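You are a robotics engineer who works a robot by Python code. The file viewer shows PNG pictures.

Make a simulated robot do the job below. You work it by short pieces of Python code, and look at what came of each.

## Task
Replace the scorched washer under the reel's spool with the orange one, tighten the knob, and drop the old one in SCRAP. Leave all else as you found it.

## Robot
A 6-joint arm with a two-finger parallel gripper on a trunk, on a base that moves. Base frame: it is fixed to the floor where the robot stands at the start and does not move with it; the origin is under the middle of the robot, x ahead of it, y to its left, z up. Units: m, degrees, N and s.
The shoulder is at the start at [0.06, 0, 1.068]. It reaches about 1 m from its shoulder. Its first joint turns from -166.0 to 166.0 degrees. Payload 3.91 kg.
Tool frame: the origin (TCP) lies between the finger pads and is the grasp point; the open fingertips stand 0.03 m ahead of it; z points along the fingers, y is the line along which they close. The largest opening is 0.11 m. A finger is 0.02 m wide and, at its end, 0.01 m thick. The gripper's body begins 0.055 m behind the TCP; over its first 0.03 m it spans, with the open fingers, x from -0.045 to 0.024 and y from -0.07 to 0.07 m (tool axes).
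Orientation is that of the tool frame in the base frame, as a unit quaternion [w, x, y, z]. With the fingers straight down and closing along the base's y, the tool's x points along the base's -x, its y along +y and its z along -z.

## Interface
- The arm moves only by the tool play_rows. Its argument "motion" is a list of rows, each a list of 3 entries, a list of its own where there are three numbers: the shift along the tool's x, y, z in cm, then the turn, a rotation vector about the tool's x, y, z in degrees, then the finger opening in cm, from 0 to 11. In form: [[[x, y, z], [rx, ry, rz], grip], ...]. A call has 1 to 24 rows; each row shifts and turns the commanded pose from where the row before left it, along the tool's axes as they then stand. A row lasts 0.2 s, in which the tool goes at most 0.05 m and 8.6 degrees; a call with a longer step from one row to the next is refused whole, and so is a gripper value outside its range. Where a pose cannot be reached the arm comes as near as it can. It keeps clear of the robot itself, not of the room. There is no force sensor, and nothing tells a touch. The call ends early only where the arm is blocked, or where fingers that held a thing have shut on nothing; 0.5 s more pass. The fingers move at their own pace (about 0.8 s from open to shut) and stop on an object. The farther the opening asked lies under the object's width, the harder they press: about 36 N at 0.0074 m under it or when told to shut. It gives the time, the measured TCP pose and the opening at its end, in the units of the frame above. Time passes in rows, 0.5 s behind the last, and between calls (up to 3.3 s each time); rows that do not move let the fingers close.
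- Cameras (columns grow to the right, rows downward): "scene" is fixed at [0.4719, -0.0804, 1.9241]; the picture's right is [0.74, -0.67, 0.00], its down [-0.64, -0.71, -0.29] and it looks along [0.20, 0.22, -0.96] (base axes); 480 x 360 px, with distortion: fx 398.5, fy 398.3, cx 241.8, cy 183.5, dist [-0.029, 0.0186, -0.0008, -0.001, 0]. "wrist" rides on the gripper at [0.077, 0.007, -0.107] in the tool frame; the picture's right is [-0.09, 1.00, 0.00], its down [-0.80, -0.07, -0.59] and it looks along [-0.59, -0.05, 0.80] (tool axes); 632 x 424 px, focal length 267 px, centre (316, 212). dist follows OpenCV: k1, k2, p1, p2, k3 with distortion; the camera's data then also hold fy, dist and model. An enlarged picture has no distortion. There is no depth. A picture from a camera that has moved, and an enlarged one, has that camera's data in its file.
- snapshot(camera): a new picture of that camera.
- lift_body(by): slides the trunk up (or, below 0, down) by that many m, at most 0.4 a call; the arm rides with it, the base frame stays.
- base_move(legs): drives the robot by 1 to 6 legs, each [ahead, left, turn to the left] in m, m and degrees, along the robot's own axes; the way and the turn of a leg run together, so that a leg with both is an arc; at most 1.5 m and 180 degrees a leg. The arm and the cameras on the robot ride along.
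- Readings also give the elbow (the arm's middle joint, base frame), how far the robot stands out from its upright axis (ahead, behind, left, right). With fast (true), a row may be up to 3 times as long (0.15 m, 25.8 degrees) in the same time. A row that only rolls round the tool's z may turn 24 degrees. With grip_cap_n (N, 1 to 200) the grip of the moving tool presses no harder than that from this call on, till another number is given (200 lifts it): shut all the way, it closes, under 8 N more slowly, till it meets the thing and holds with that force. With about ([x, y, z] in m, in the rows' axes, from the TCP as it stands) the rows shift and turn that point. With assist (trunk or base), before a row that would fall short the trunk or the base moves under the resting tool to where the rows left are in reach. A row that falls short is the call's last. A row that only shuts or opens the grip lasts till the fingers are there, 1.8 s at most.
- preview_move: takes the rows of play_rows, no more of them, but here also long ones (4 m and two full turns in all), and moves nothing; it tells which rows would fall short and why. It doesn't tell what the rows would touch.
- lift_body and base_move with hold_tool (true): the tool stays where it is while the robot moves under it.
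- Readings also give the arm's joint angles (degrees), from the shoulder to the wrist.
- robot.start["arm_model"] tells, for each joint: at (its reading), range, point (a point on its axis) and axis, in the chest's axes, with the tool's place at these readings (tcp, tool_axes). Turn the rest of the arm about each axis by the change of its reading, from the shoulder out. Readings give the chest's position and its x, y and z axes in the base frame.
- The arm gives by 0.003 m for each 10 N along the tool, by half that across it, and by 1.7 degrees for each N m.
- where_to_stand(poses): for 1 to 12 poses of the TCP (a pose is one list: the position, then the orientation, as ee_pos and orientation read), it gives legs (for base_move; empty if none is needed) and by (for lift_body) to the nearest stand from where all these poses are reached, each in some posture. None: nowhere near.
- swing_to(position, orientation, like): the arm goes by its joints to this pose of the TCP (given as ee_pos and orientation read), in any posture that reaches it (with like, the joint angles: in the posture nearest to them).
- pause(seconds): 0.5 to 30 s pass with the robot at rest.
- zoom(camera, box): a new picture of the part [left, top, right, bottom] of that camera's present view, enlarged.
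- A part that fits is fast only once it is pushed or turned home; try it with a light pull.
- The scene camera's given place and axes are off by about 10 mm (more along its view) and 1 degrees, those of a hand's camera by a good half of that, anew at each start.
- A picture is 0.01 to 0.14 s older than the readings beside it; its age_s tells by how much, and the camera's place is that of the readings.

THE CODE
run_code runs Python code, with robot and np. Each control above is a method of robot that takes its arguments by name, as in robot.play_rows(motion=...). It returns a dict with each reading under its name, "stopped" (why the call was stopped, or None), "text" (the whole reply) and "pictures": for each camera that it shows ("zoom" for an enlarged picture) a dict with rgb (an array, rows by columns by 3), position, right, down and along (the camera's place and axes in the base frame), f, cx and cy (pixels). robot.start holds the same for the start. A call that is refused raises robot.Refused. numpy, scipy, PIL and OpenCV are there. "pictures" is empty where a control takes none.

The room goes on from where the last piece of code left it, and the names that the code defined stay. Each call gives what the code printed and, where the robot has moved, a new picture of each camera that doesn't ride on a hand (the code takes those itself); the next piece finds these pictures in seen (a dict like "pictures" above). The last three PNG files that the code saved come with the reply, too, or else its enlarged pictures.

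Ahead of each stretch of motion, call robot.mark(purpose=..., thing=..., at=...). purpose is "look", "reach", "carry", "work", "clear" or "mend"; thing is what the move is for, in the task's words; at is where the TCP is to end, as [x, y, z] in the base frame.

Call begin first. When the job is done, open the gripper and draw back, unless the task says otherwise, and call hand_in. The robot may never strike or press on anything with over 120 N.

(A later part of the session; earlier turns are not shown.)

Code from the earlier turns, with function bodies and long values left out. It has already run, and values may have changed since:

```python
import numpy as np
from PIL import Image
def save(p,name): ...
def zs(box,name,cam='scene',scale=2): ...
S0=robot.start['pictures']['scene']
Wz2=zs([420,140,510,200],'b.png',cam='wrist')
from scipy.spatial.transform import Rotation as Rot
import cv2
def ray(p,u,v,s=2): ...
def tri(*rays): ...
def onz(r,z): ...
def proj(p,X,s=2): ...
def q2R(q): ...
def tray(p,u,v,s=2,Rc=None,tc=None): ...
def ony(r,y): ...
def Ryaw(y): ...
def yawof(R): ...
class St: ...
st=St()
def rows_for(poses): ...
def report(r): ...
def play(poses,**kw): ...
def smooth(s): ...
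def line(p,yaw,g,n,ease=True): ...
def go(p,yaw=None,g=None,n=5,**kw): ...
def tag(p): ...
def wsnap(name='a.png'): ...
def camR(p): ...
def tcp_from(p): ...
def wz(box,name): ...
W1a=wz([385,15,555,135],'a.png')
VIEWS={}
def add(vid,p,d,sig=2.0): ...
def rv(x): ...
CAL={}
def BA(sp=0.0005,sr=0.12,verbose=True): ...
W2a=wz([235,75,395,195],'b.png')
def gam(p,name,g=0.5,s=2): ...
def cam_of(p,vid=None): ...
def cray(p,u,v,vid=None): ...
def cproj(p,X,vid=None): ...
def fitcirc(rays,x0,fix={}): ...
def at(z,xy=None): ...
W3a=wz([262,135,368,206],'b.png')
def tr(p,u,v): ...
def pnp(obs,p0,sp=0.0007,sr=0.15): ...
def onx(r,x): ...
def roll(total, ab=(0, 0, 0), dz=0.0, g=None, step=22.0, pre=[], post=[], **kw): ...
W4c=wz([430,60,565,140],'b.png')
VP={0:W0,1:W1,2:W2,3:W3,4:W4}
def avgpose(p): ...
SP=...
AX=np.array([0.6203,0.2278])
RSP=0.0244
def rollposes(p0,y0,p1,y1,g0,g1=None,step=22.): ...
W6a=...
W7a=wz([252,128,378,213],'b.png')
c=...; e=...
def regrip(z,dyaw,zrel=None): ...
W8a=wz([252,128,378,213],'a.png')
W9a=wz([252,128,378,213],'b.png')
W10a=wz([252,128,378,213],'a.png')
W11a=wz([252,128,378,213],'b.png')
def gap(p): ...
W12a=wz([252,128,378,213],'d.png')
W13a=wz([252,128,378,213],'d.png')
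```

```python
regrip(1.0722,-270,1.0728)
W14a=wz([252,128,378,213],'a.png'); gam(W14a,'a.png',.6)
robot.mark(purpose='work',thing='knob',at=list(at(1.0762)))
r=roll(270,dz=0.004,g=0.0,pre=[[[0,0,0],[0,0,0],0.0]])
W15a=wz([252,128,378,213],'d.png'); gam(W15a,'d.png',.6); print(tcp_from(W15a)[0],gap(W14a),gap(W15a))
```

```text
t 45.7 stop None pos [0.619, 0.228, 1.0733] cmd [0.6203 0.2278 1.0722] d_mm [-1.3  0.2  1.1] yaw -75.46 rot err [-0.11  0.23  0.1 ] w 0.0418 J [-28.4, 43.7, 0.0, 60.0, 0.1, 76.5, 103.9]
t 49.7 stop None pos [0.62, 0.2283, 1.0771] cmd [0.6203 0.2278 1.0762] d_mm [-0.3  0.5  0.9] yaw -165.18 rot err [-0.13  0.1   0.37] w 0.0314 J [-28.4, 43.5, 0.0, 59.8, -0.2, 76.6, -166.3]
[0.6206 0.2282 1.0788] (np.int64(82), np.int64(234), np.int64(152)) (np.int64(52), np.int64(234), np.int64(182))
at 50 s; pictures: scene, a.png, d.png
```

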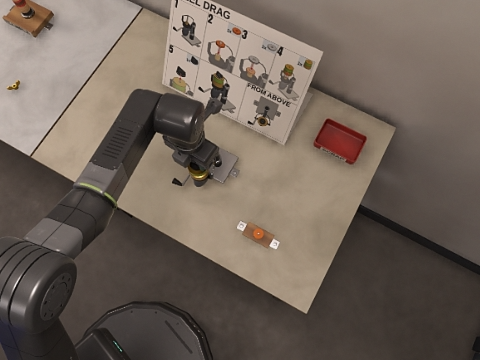

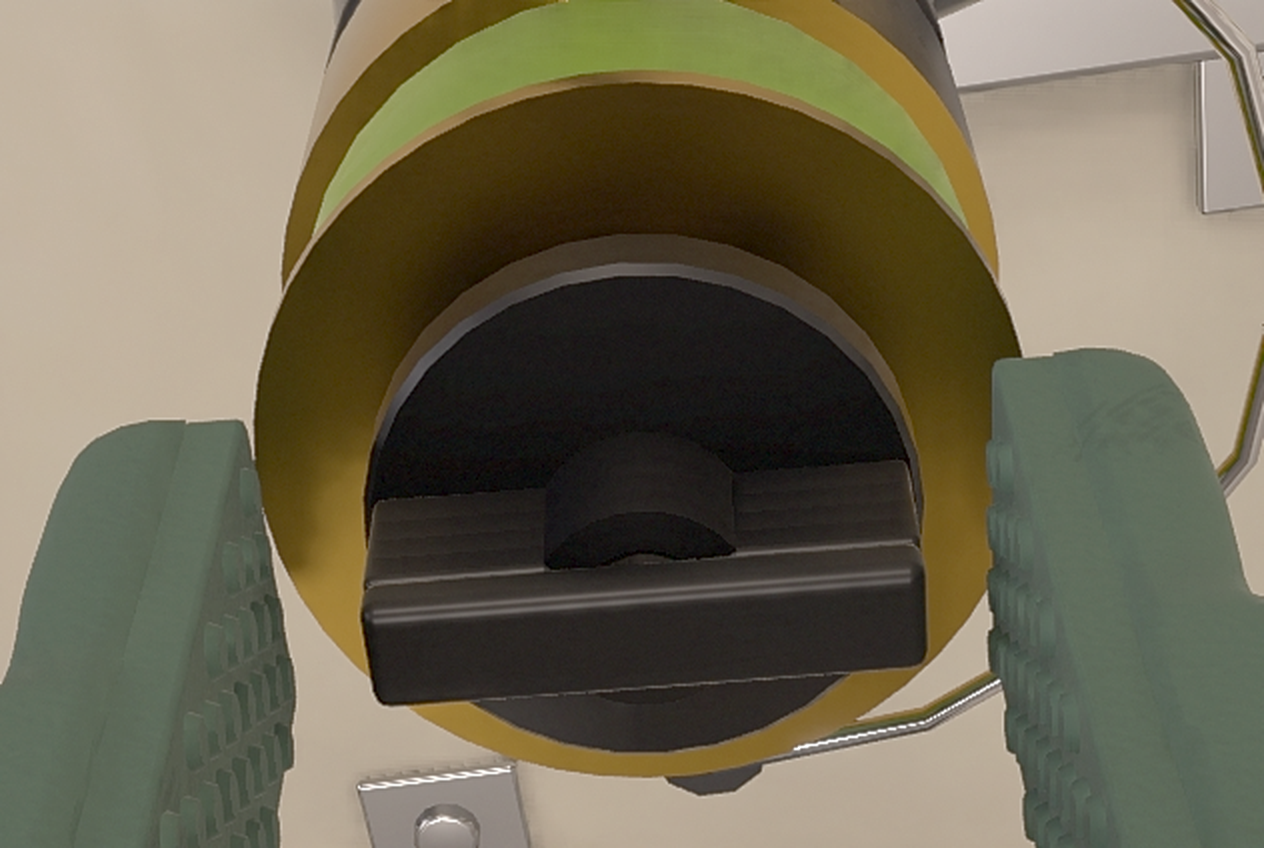

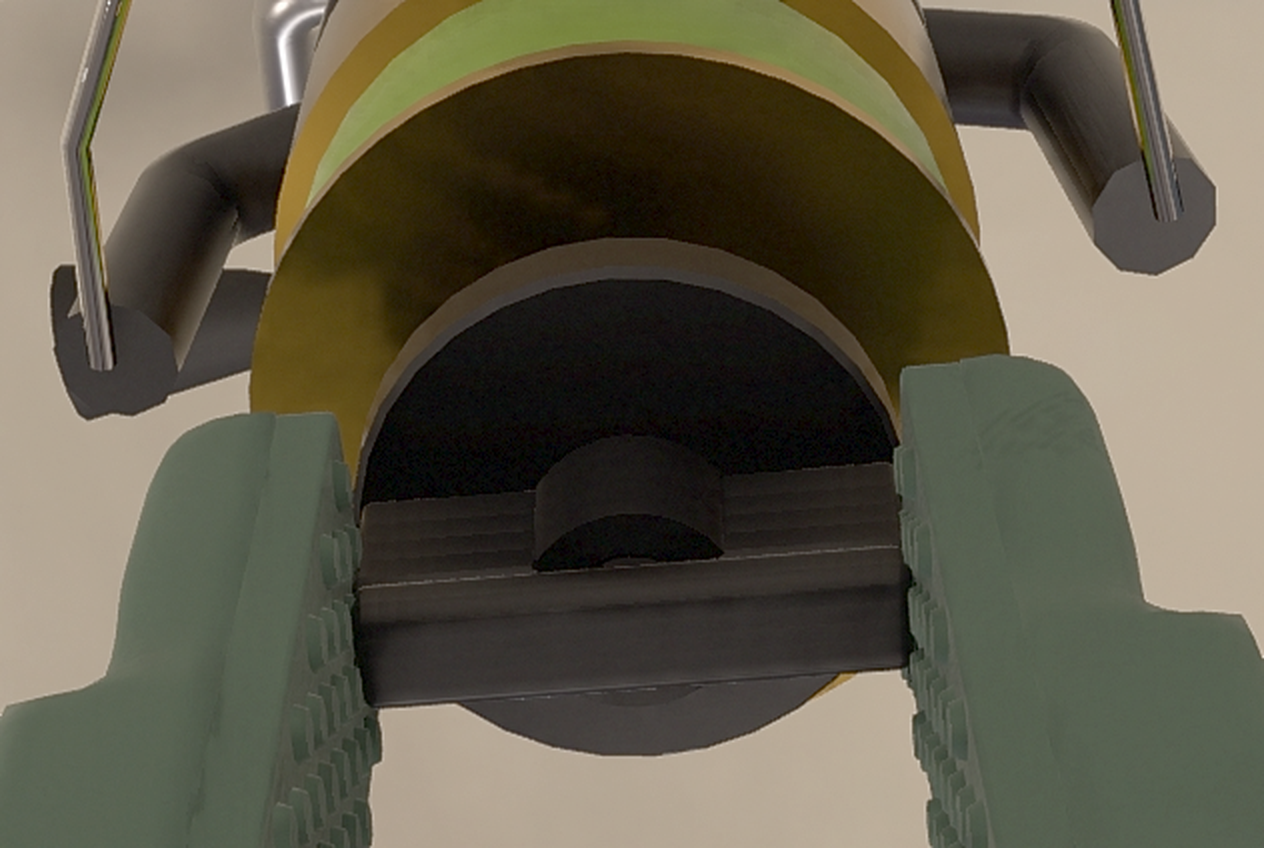

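```python
def onaxis(r,xy):
    o,d=r; t=((np.array(xy)-o[:2])@d[:2])/(d[:2]@d[:2]); return o+t*d
P=CAL['P']
print(onaxis(cray(W4c,268,355,4),P['sb2'][:2]),onaxis(cray(W4c,247,668,4),P['sb1'][:2]),onaxis(cray(W4c,981,175,4),P['sb4'][:2]),onaxis(cray(Wz2,750,300,0),P['sb1'][:2]))
e2=(P['sb1']-P['sb3'])[:2]; e2/=np.linalg.norm(e2); e1=np.array([e2[1],-e2[0]]); print(e1,np.degrees(np.arctan2(e1[1],e1[0])))
def T(d,l): return P['tcorner'][:2]+d*e1+l*e2
SPOT=dict(knob=T(.275,.175),spool=T(.195,.175),grey=T(.195,.25),old=T(.275,.25)); print(SPOT)
im=np.array(S0['rgb']).copy(); im=cv2.resize(im,None,fx=2,fy=2)
for k,v in SPOT.items():
    u=cproj(S0,[v[0],v[1],.858],'S')[0]; cv2.circle(im,(int(u[0]),int(u[1])),10,(0,0,255),1); cv2.putText(im,k,(int(u[0])+10,int(u[1])),0,.4,(0,0,255))
Image.fromarray(im).save('a.png')
zs([130,80,270,200],'b.png')
# knob in the hand
print([onz(tr(W15a,u,v),.0197) for u,v in [(372,708),(905,668)]])
print(fitcirc([tr(W14a,u,v) for u,v in [(640,84),(640,777),(255,420),(283,292),(1000,282),(320,630),(960,632)]],[0,0,.037,.0243],{3:RSP}))
```

```text
[0.6418 0.0663 0.8605] [0.6046 0.0536 0.8591] [ 0.6664 -0.009   0.8601] [0.6045 0.0536 0.8605]
[0.9497 0.3133] 18.258448635415782
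{'knob': array([0.7924, 0.042 ]), 'spool': array([0.7165, 0.0169]), 'grey': array([0.693 , 0.0882]), 'old': array([0.7689, 0.1132])}
[array([-0.004 , -0.0153,  0.0197]), array([-0.004 ,  0.0153,  0.0197])]
(array([-0.0005,  0.0009,  0.0404,  0.0244]), 0.12)
at 50 s; pictures: a.png, b.png
```

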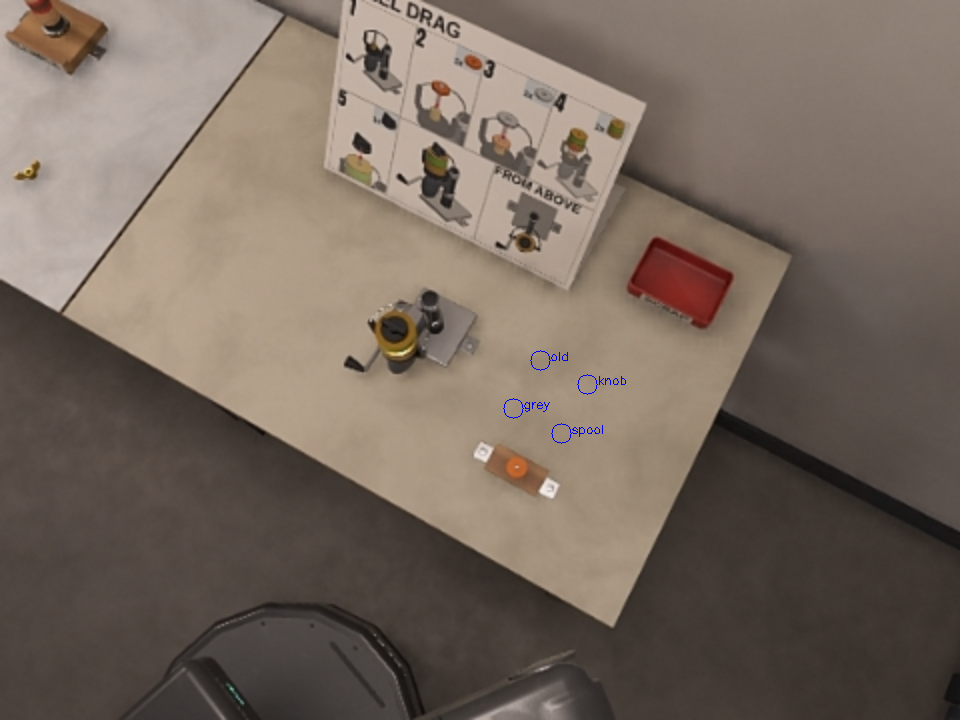

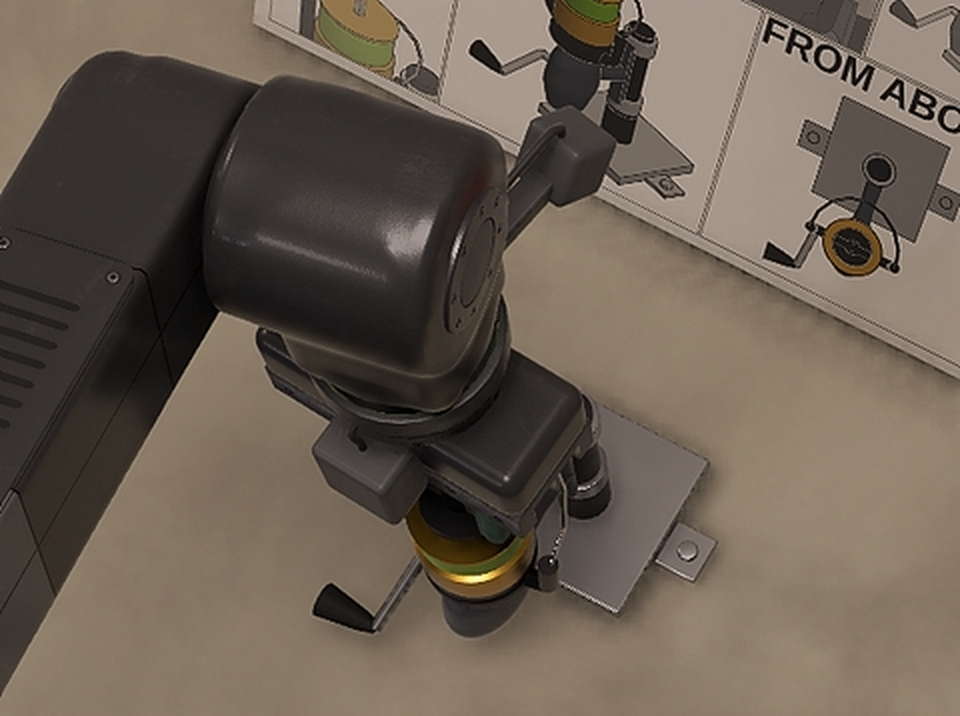

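```python
p=robot.zoom(camera='scene',box=[130,80,270,200])['pictures']['zoom']
for uv in [(85,58),(0,195),(255,88),(480,260)]:
    x=onz(cray(p,*uv,'S'),1.31); print((x[:2]-AX)@e1,(x[:2]-AX)@e2)
SPOT=dict(knob=T(.275,.165),spool=T(.195,.165),grey=T(.195,.235),old=T(.275,.235))
ZT=0.8597; YW=108.3
def bez(pts,yaw1,g1,n,p0=None,yaw0=None,g0=None,gfun=None):
    p0=st.p if p0 is None else p0; yaw0=st.yaw if yaw0 is None else yaw0; g0=st.g if g0 is None else g0
    C=np.array([p0]+list(pts),float); k=len(C)-1
    from math import comb
    t=np.linspace(0,1,400); B=sum(comb(k,i)*(t**i*(1-t)**(k-i))[:,None]*C[i] for i in range(k+1))
    L=np.r_[0,np.cumsum(np.linalg.norm(np.diff(B,axis=0),axis=1))]; out=[]
    for i in range(1,n+1):
        s=i/n; s2=0.35*s+0.65*smooth(s); s3=0.7*s+0.3*smooth(s)
        out.append((np.array([np.interp(s2*L[-1],L,B[:,j]) for j in range(3)]),Ryaw(yaw0+(yaw1-yaw0)*s3),g0+(g1-g0)*min(1,s*1.5)))
    return out
def show(ps):
    for p,R,g in ps: print(p,'r %.3f'%np.linalg.norm(p[:2]-AX),'%.1f %.1f'%(yawof(R),g))
k=SPOT['knob']; zk=ZT+0.0368
ps=[(at(1.084),st.R,0),(at(1.096),st.R,0)]
ps+=bez([at(1.14),at(1.17,k),at(zk+0.012,k)],YW,0,13,p0=at(1.096))+[(at(zk+.004,k),Ryaw(YW),0),(at(zk,k),Ryaw(YW),0)]
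show(ps); print(robot.preview_move(motion=rows_for(ps))['text'])
```

```text
-0.0040269011658659 0.09441339786795538
-0.0537105341557962 0.09112248288021797
0.011988683955682644 0.04480587120150268
-0.003727040941119064 -0.04206555235348272
[0.6203 0.2278 1.084 ] r 0.000 -165.6 0.0
[0.6203 0.2278 1.096 ] r 0.000 -165.6 0.0
[0.6255 0.2221 1.1088] r 0.008 -170.6 0.0
[0.6395 0.2064 1.119 ] r 0.029 -176.5 0.0
[0.6591 0.1845 1.1245] r 0.058 177.0 0.0
[0.6825 0.1585 1.1242] r 0.093 170.1 0.0
[0.7078 0.1303 1.1169] r 0.131 162.7 0.0
[0.7329 0.1023 1.101 ] r 0.169 155.2 0.0
[0.7552 0.0775 1.0763] r 0.202 147.6 0.0
[0.7725 0.0582 1.0449] r 0.228 140.0 0.0
[0.7842 0.0452 1.0104] r 0.245 132.7 0.0
[0.7909 0.0377 0.9769] r 0.255 125.7 0.0
[0.7942 0.0341 0.9473] r 0.260 119.2 0.0
[0.7954 0.0327 0.924 ] r 0.262 113.4 0.0
[0.7956 0.0325 0.9085] r 0.262 108.3 0.0
[0.7956 0.0325 0.9005] r 0.262 108.3 0.0
[0.7956 0.0325 0.8965] r 0.262 108.3 0.0
every row is in reach
at 50 s; pictures: scene, 074_zoom.png
```

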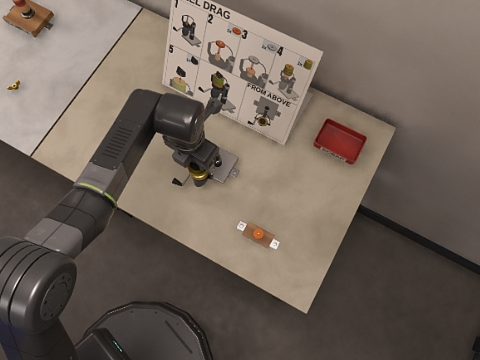

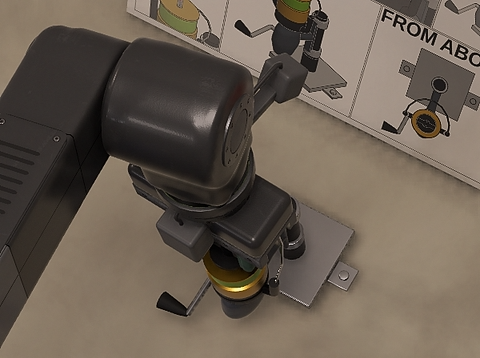

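```python
robot.mark(purpose='carry',thing='knob',at=list(at(zk,k)))
r=play(ps); st.yaw=YW
W16=wsnap('a.png'); print(tcp_from(W16)[0])
W16a=wz([252,128,378,213],'b.png'); gam(W16a,'b.png',.6)
Sz3=zs([165,135,245,195],'c.png')
```

```text
t 53.5 stop None pos [0.7952, 0.0315, 0.8968] cmd [0.7956 0.0325 0.8965] d_mm [-0.4 -1.   0.3] yaw 108.30 rot err [ 0.04  0.25 -0.  ] w 0.0314 J [-7.6, 72.6, 0.0, 32.2, -0.1, 75.3, -100.6]
[0.7955 0.0321 0.897 ]
at 54 s; pictures: scene, a.png, b.png, c.png
```

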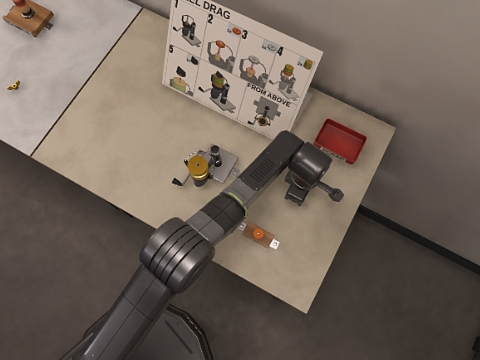

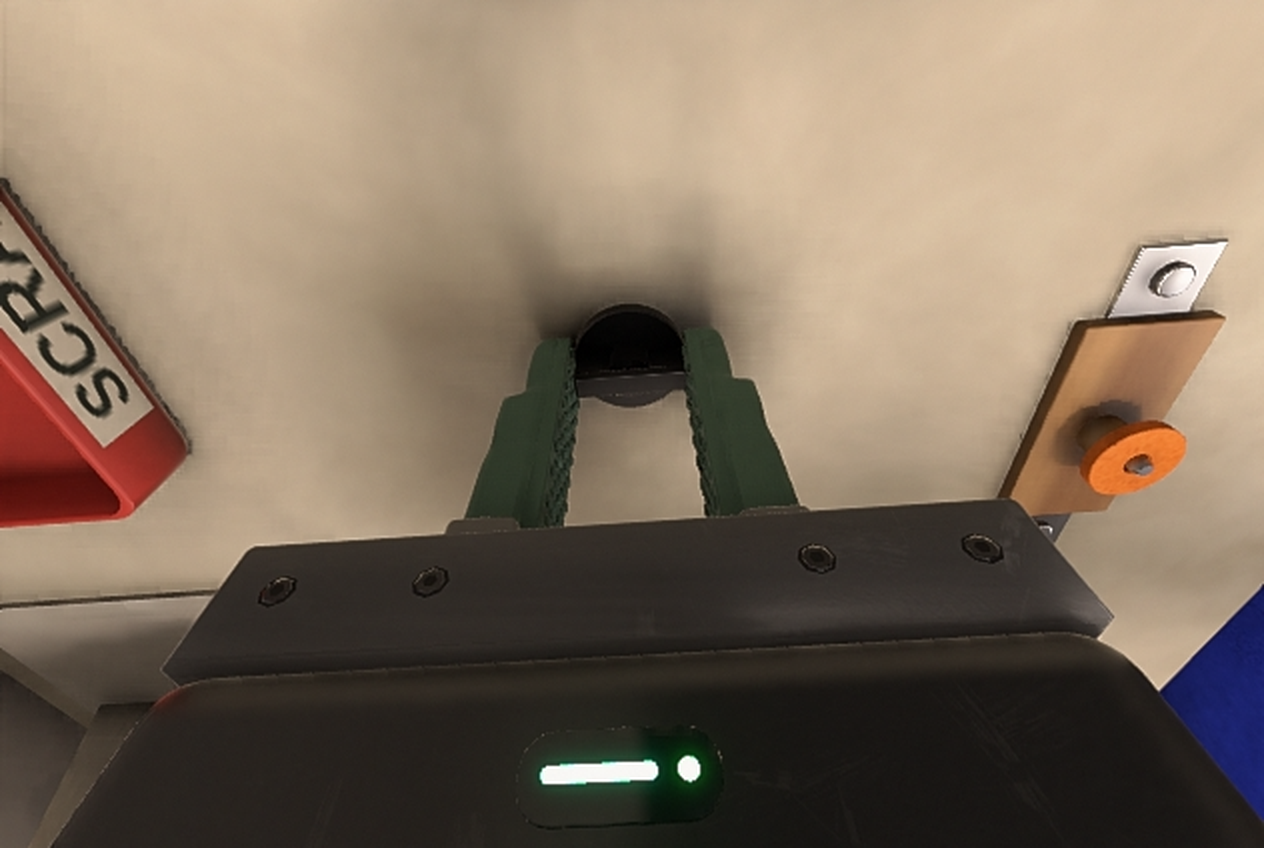

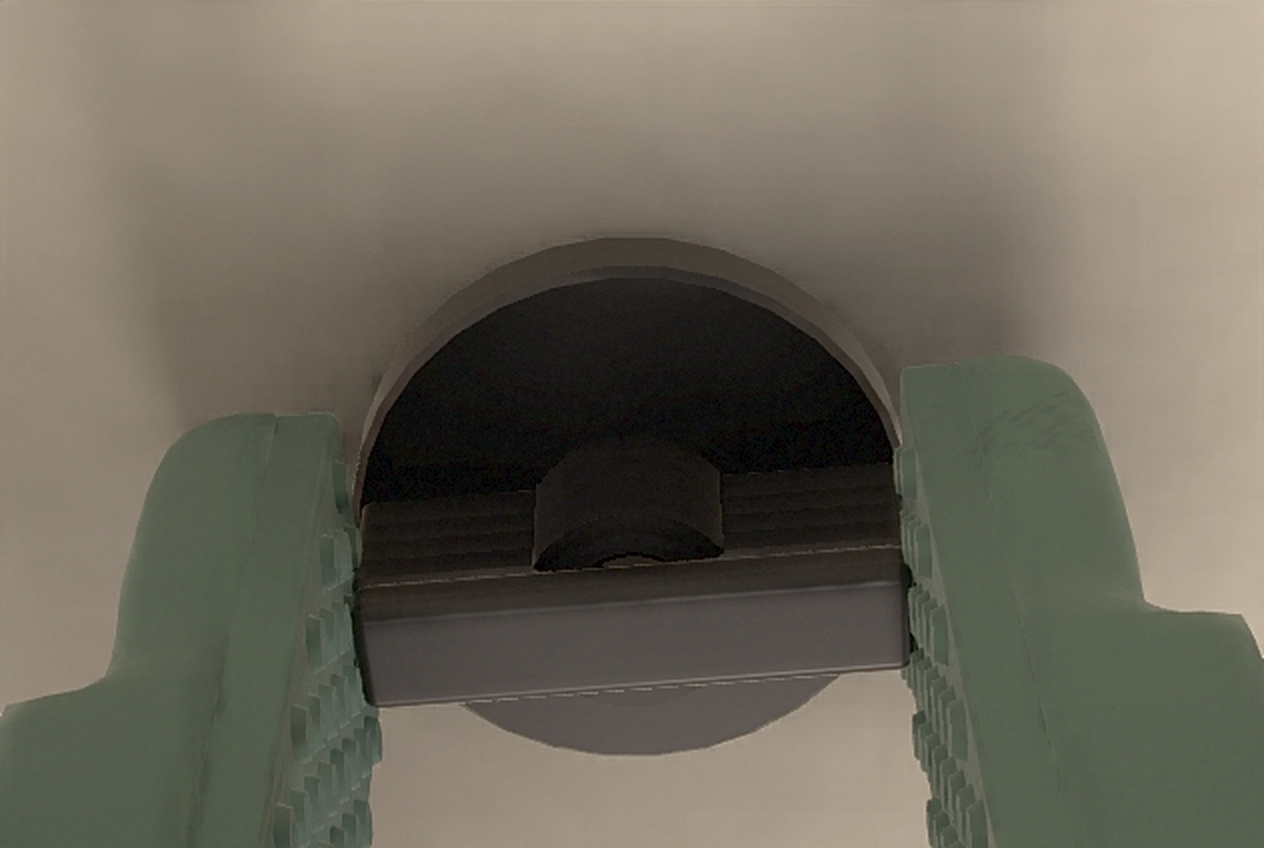

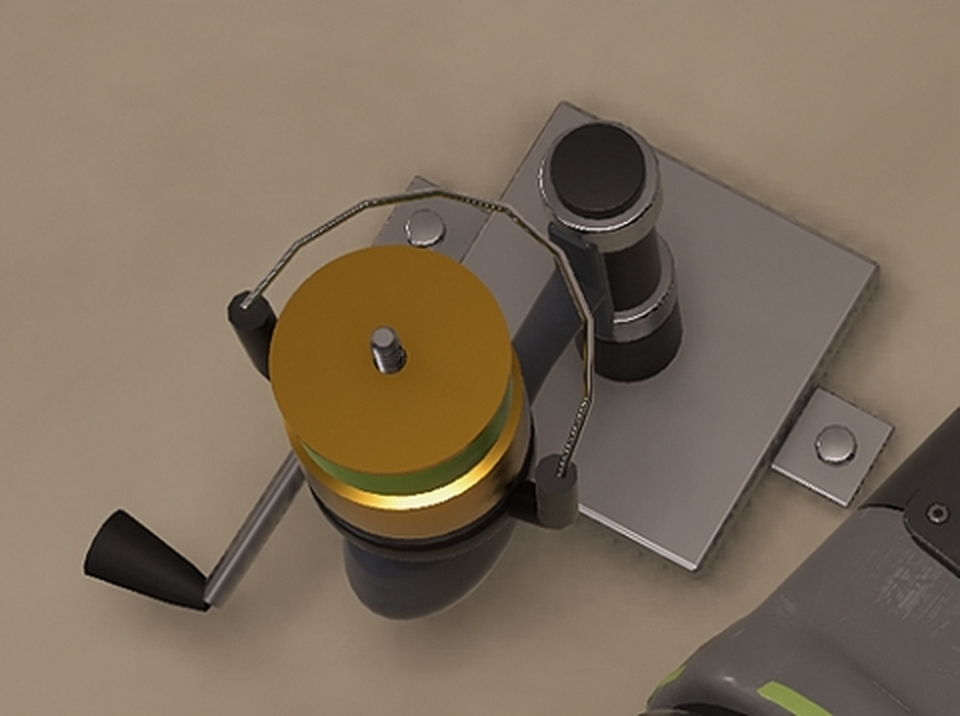

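```python
W16b=wz([470,112,632,262],'a.png')
# spool profile from earlier views
g=[cray(W1a,u,v,1) for u,v in [(385,430),(400,365),(450,295),(540,230),(620,210),(400,540)]]+[cray(W2a,u,v,2) for u,v in [(620,248),(520,275),(740,280),(455,335),(805,338)]]
print('green bottom',fitcirc(g,[0,0,1.015,.023],{0:AX[0],1:AX[1]}))
g=[cray(W1a,u,v,1) for u,v in [(363,460),(380,370),(430,295),(540,212),(610,191),(385,560)]]+[cray(W2a,u,v,2) for u,v in [(620,222),(520,245),(740,252),(430,338),(820,332)]]
print('skirt top',fitcirc(g,[0,0,1.015,.026],{0:AX[0],1:AX[1]}))
g=[cray(W1a,u,v,1) for u,v in [(310,440),(330,345),(390,255),(490,187),(330,520)]]+[cray(W2a,u,v,2) for u,v in [(620,176),(520,203),(740,210)]]
print('skirt bottom',fitcirc(g,[0,0,1.0,.026],{0:AX[0],1:AX[1]}))
def axdist(r,xy):
    o,d=r; n=np.array([-d[1],d[0]]);n/=np.linalg.norm(n); return (np.array(xy)-o[:2])@n
print('skirt r',[axdist(cray(W3a,u,v,3),AX) for u,v in [(189,230),(1063,210)]],'green r',[axdist(cray(W3a,u,v,3),AX) for u,v in [(224,195),(1023,178)]])
for i in range(9): b=P['b%d'%i]; print(i,(b[:2]-AX)@e1,(b[:2]-AX)@e2,b[2])
print('shaft top',onaxis(cray(Sz3,384,337,'S'),AX))
```

```text
green bottom (array([0.6203, 0.2278, 1.0095, 0.0226]), 0.319)
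skirt top (array([0.6203, 0.2278, 1.0089, 0.0248]), 0.221)
skirt bottom (array([0.6203, 0.2278, 0.9888, 0.0246]), 0.17)
skirt r [np.float64(0.024586192971750364), np.float64(-0.02467339237631869)] green r [np.float64(0.02320623597441199), np.float64(-0.023047982393402357)]
0 -7.815730037011775e-06 0.03794718574435565 1.0120534850493181
1 0.016865945447738492 0.03500434641058901 1.0134735065367257
2 0.03094804594053701 0.026901768314835473 1.0153048258439317
3 0.04077805461517665 0.014565464736810621 1.016377742534818
4 0.04405663422204539 5.643545582983547e-05 1.0166125998950675
5 0.04081215766460796 -0.014663671634007842 1.0165427234986433
6 0.031091420223203534 -0.026903663421568223 1.0153609427549095
7 0.01702640939357506 -0.03514275134971547 1.013683991857295
8 4.179782291218681e-05 -0.037804409540066974 1.0119157091466893
shaft top [0.6202 0.2278 1.0443]
at 54 s; pictures: a.png
```

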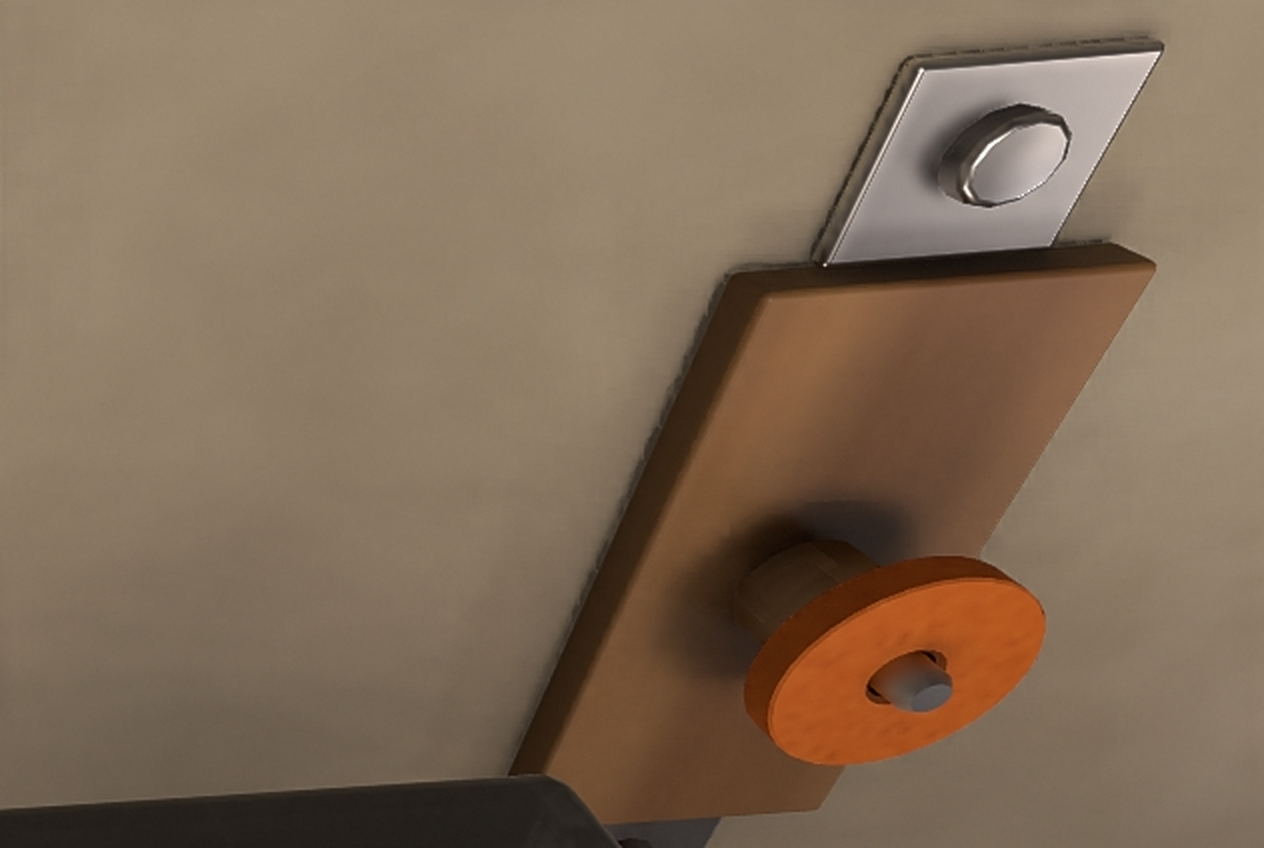

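```python
add(16,W16b,dict(sbolt2=(1022,163),sb3=(1156,265),sb4=(768,296),peg=(932,697),orange=(906,677),sb1=(819,809)),3); VP[16]=W16; VIEWS[16]=avgpose(W16)
add(16,W16b,dict(sb4b=(730,275)),3); add(4,W4c,dict(sb4b=(981,175)),3)
BA(sp=0.0006,sr=0.12,verbose=False); P=CAL['P']; print({k:P[k] for k in ('sb4b','sb4','peg','orange')},CAL['T'][16][0])
c,e=fitcirc([cray(p,u,v,k) for k,(p,l) in SP.items() for u,v in l],[.621,.227,1.03,.024]);print(c,e)
k=SPOT['knob']
robot.mark(purpose='clear',thing='knob',at=list(at(zk,k)))
r=play([(st.p,st.R,4.2)])
W17a=wz([252,128,378,213],'a.png'); gam(W17a,'a.png',.6)
robot.mark(purpose='reach',thing='spool',at=list(at(1.033)))
ps=bez([at(1.15,k),at(1.15),at(1.072)],YW,5.5,13); show(ps)
```

```text
cost 45.5846890810683 n 387 tc [ 0.0793  0.0052 -0.1083] sd [0.0003 0.0002 0.0006] rot [-0.7675  0.0021 -0.4112] sd [0.0725 0.0952 0.0889] fing [-0.3592  0.7127  0.047 ] scene [ 0.0083 -0.003   0.0115] [ 0.005   0.129  -0.4686]
view 0 [-0.18 -0.03  0.09] [ 0.05 -0.02  0.07]
view 1 [ 0.4  -0.04  0.1 ] [ 0.02 -0.   -0.04]
view 2 [-0.62  1.02 -0.42] [-0.03  0.02  0.01]
view 3 [ 0.53 -1.07  0.32] [ 0.01 -0.04  0.06]
view 4 [-0.05  0.13 -0.28] [ 0.05 -0.02 -0.07]
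view 16 [-0.11 -0.    0.15] [-0.01  0.02  0.  ]
{'sb4b': array([ 0.6667, -0.0088,  0.8598]), 'sb4': array([ 0.6666, -0.009 ,  0.8651]), 'peg': array([0.6356, 0.0224, 0.8853]), 'orange': array([0.6356, 0.0224, 0.8819])} [0.7952 0.0318 0.897 ]
[0.6204 0.2278 1.0317 0.0244] 0.219
t 54.3 stop None pos [0.7948, 0.0318, 0.8971] cmd [0.7956 0.0325 0.8965] d_mm [-0.8 -0.7  0.6] yaw 108.30 rot err [-0.05  0.32 -0.  ] w 0.0421 J [-7.6, 72.6, 0.0, 32.2, -0.1, 75.3, -100.6]
[0.7953 0.0328 0.9125] r 0.262 108.3 4.4
[0.794  0.0343 0.9366] r 0.260 108.3 4.5
[0.7904 0.0383 0.967 ] r 0.255 108.3 4.7
[0.783  0.0465 1.0014] r 0.244 108.3 4.8
[0.7706 0.0604 1.0367] r 0.225 108.3 5.0
[0.7524 0.0806 1.0688] r 0.198 108.3 5.1
[0.7294 0.1062 1.0942] r 0.163 108.3 5.2
[0.7035 0.135  1.1106] r 0.125 108.3 5.4
[0.6773 0.1643 1.1175] r 0.085 108.3 5.5
[0.6533 0.191  1.1152] r 0.049 108.3 5.5
[0.634  0.2125 1.1044] r 0.021 108.3 5.5
[0.6228 0.225  1.0874] r 0.004 108.3 5.5
[0.6203 0.2278 1.072 ] r 0.000 108.3 5.5
at 54 s; pictures: scene, a.png
```

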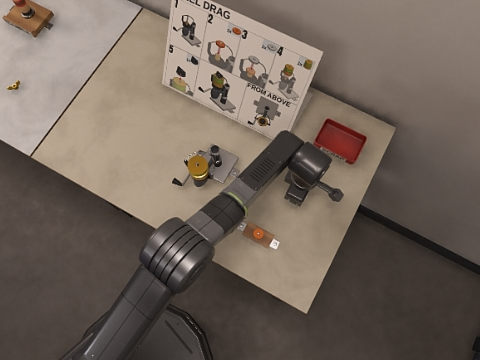

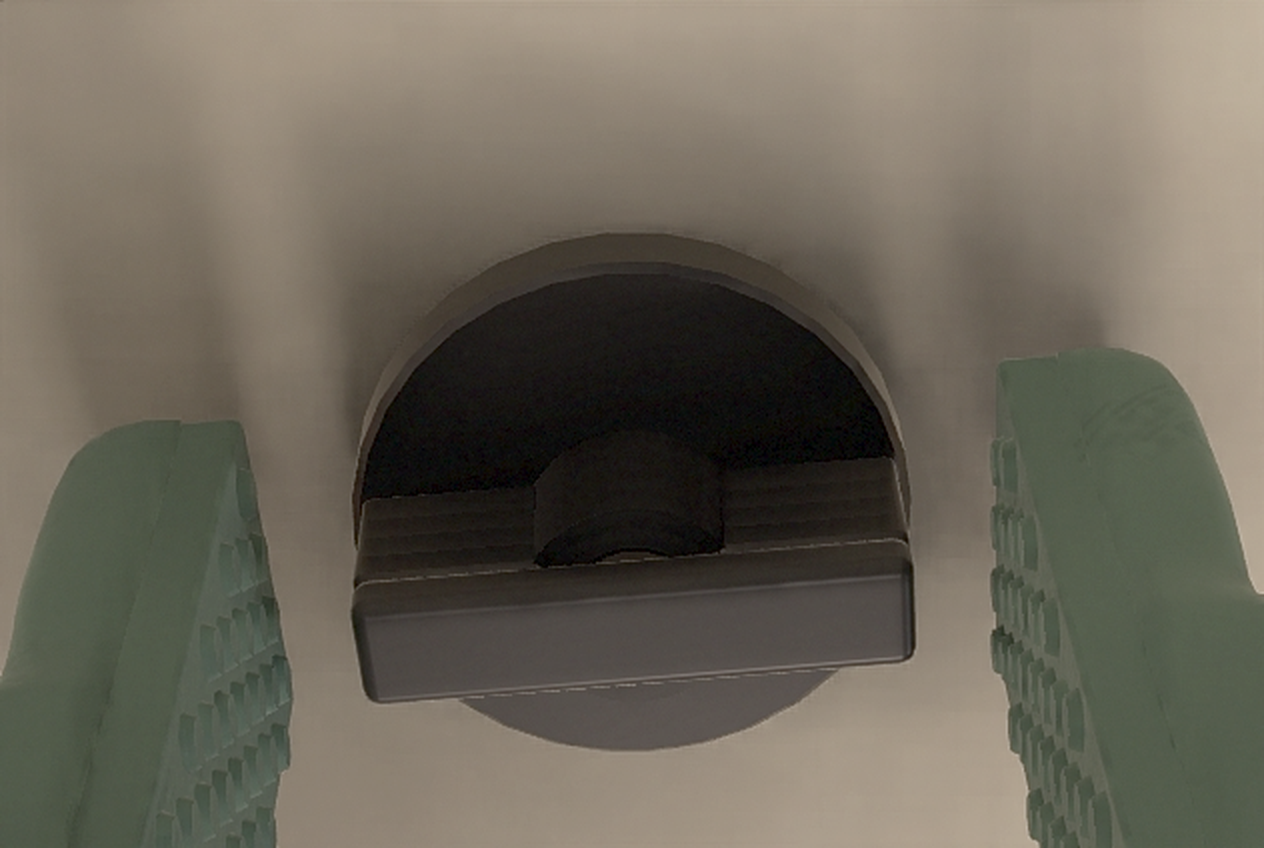

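```python
ZT=0.8594
r=play(ps)
W18a=wz([236,95,396,203],'a.png'); print(tcp_from(W18a)[0])
```

```text
t 57.3 stop None pos [0.6204, 0.227, 1.073] cmd [0.6203 0.2278 1.072 ] d_mm [ 0.1 -0.8  1. ] yaw 108.23 rot err [-0.13 -0.19 -0.07] w 0.0549 J [-28.4, 43.7, 0.0, 60.2, -0.2, 75.9, -79.8]
[0.6202 0.2286 1.0726]
at 57 s; pictures: scene, a.png
```

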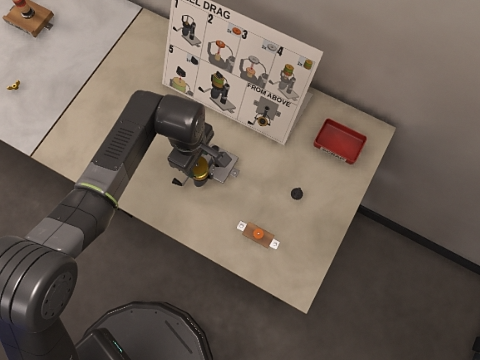

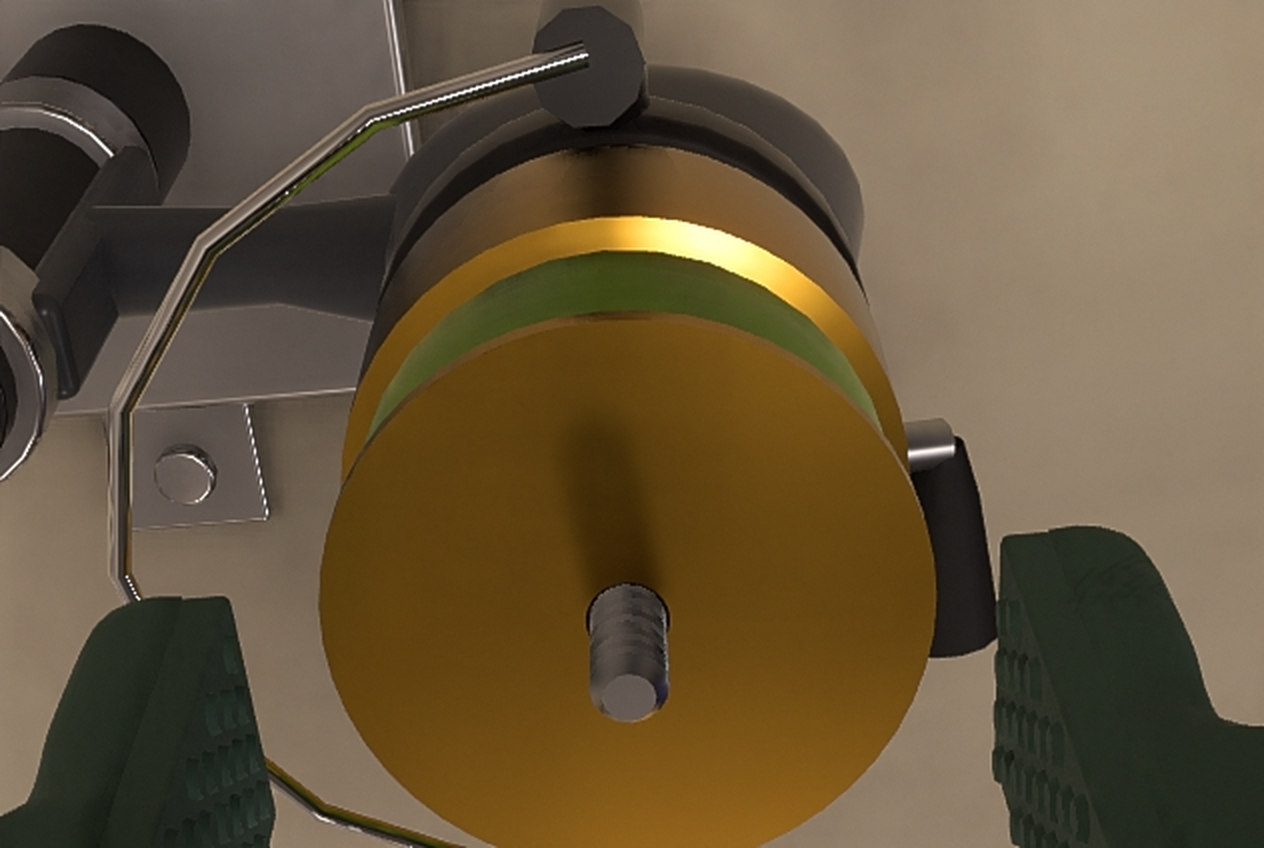

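```python
add(18,W18a,dict(b8=(587,55),b7=(368,119),b6=(205,249),b5=(122,410),b4=(121,577),lbolt=(182,477),armR=(589,67),shaft=(629,698),b2=(325,812)),2.5); VP[18]=W18a; VIEWS[18]=avgpose(W18a)
add('S',Sz3,dict(shaft=(384,337)))
BA(sp=0.0006,sr=0.12,verbose=False); P=CAL['P']; t,R=CAL['T'][18]; print(P['shaft'],t,Rot.from_matrix(R@st.R.T).as_rotvec(degrees=True), 'shaft in tool',R.T@(P['shaft']-t))
print(fitcirc([tr(W18a,u,v) for u,v in [(319,595),(937,590),(620,320),(466,846),(790,846),(343,487),(910,475)]],[0,0,.04,.0243],{3:RSP}))
```

```text
cost 48.836436985514986 n 413 tc [ 0.0793  0.0052 -0.1083] sd [0.0003 0.0002 0.0006] rot [-0.7673  0.0081 -0.4223] sd [0.0637 0.0882 0.0871] fing [-0.3596  0.7109  0.0484] scene [ 0.0085 -0.0031  0.0117] [ 0.0047  0.1449 -0.4454]
view 0 [-0.19 -0.04  0.09] [ 0.05 -0.03  0.08]
view 1 [ 0.33 -0.04  0.19] [ 0.02  0.   -0.03]
view 2 [-0.74  1.   -0.42] [-0.03  0.03  0.02]
view 3 [ 0.39 -1.1   0.32] [ 0.01 -0.04  0.07]
view 4 [-0.23  0.12 -0.21] [ 0.06 -0.01 -0.05]
view 16 [-0.14  0.02  0.2 ] [-0.01  0.03  0.  ]
view 18 [ 0.56  0.06 -0.21] [-0.   -0.02 -0.04]
[0.6203 0.2282 1.044 ] [0.6208 0.2278 1.0726] [-0.1255 -0.0656 -0.1785] shaft in tool [-0.0006  0.0004  0.0286]
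(array([0.0008, 0.0006, 0.0367, 0.0244]), 0.258)
at 57 s; pictures: none, as the robot has not moved
```

```python
AX=np.array([0.6203,0.2280])
ps=line(at(1.0335),YW,5.5,5); ps.append((ps[-1][0],ps[-1][1],0.0))
r=play(ps,grip_cap_n=25)
W19=wsnap('a.png'); W19a=wz([200,100,430,265],'b.png'); print(tcp_from(W19a)[0])
```

```text
t 59.3 stop None pos [0.6186, 0.2269, 1.0337] cmd [0.6203 0.228  1.0335] d_mm [-1.7 -1.1  0.2] yaw 108.23 rot err [-0.32 -0.05 -0.07] w 0.0477 J [-28.4, 45.9, 0.0, 62.9, -0.2, 71.3, -79.8]
[0.6207 0.2286 1.0346]
at 59 s; pictures: scene, a.png, b.png
```

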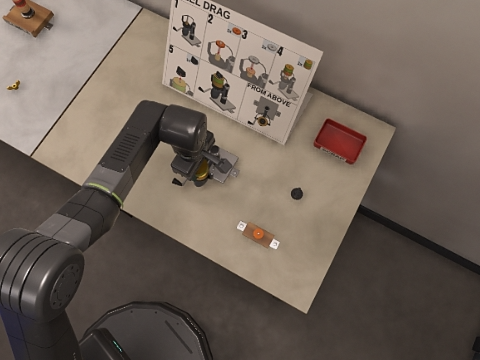

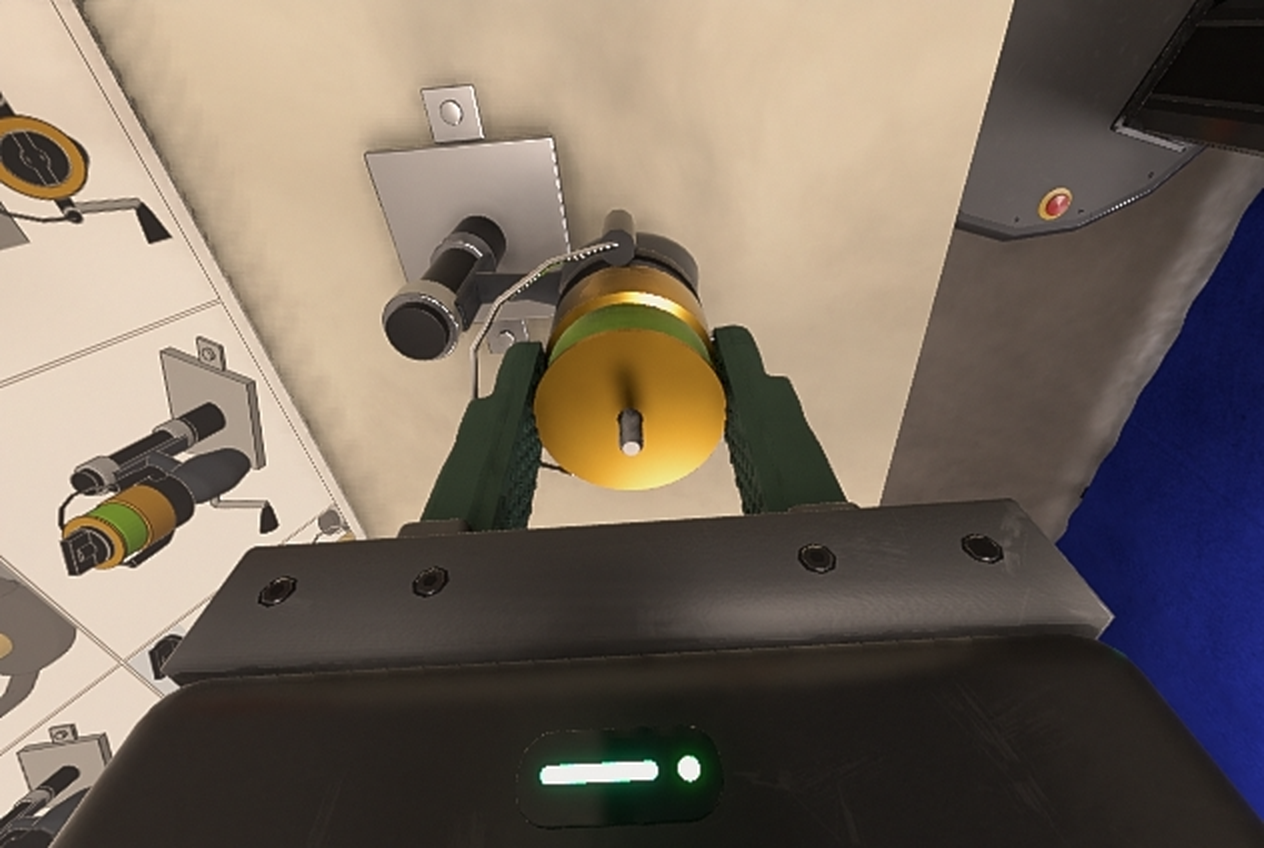

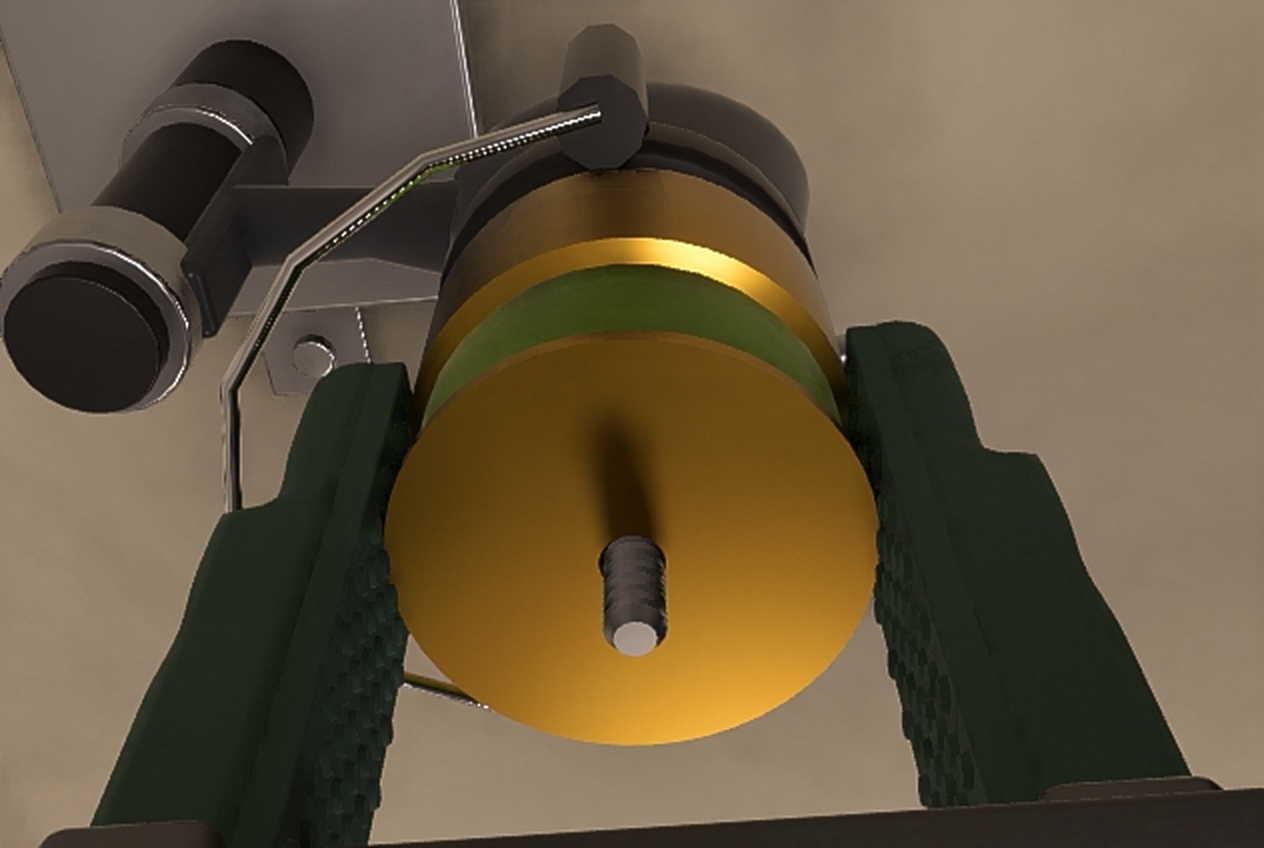

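```python
add(19,W19a,dict(b8=(600,113),b7=(425,163),b6=(293,264),b5=(229,391),lbolt=(312,357),armR=(602,122),shaft=(635,639),post=(82,343)),2.5); VP[19]=W19a; VIEWS[19]=avgpose(W19a)
add(19,W19,dict(rbolt=(450,112),pc_near=(553,138),pc_far=(365,154)),1.2)
print(fitcirc([tr(W19a,u,v) for u,v in [(385,530),(879,520),(630,340),(635,746),(490,708),(790,697),(420,432),(845,432)]],[0,0,.002,.0243],{3:RSP}))
s=SPOT['spool']
robot.mark(purpose='carry',thing='spool',at=list(at(ZT+0.045,s)))
r=go(at(1.103),n=7)
W20=wsnap('a.png'); W20a=wz([200,100,430,265],'b.png'); print(tcp_from(W20a)[0])
zs([165,125,245,195],'c.png')
```

```text
(array([ 0.0003, -0.0001,  0.0014,  0.0244]), 0.158)
t 61.2 stop None pos [0.6179, 0.2281, 1.1044] cmd [0.6203 0.228  1.103 ] d_mm [-2.4  0.1  1.4] yaw 108.23 rot err [-0.32 -0.05 -0.07] w 0.0477 J [-28.4, 42.2, 0.0, 57.7, -0.2, 80.1, -79.8]
[0.6191 0.2274 1.1033]
at 61 s; pictures: scene, a.png, b.png, c.png
```

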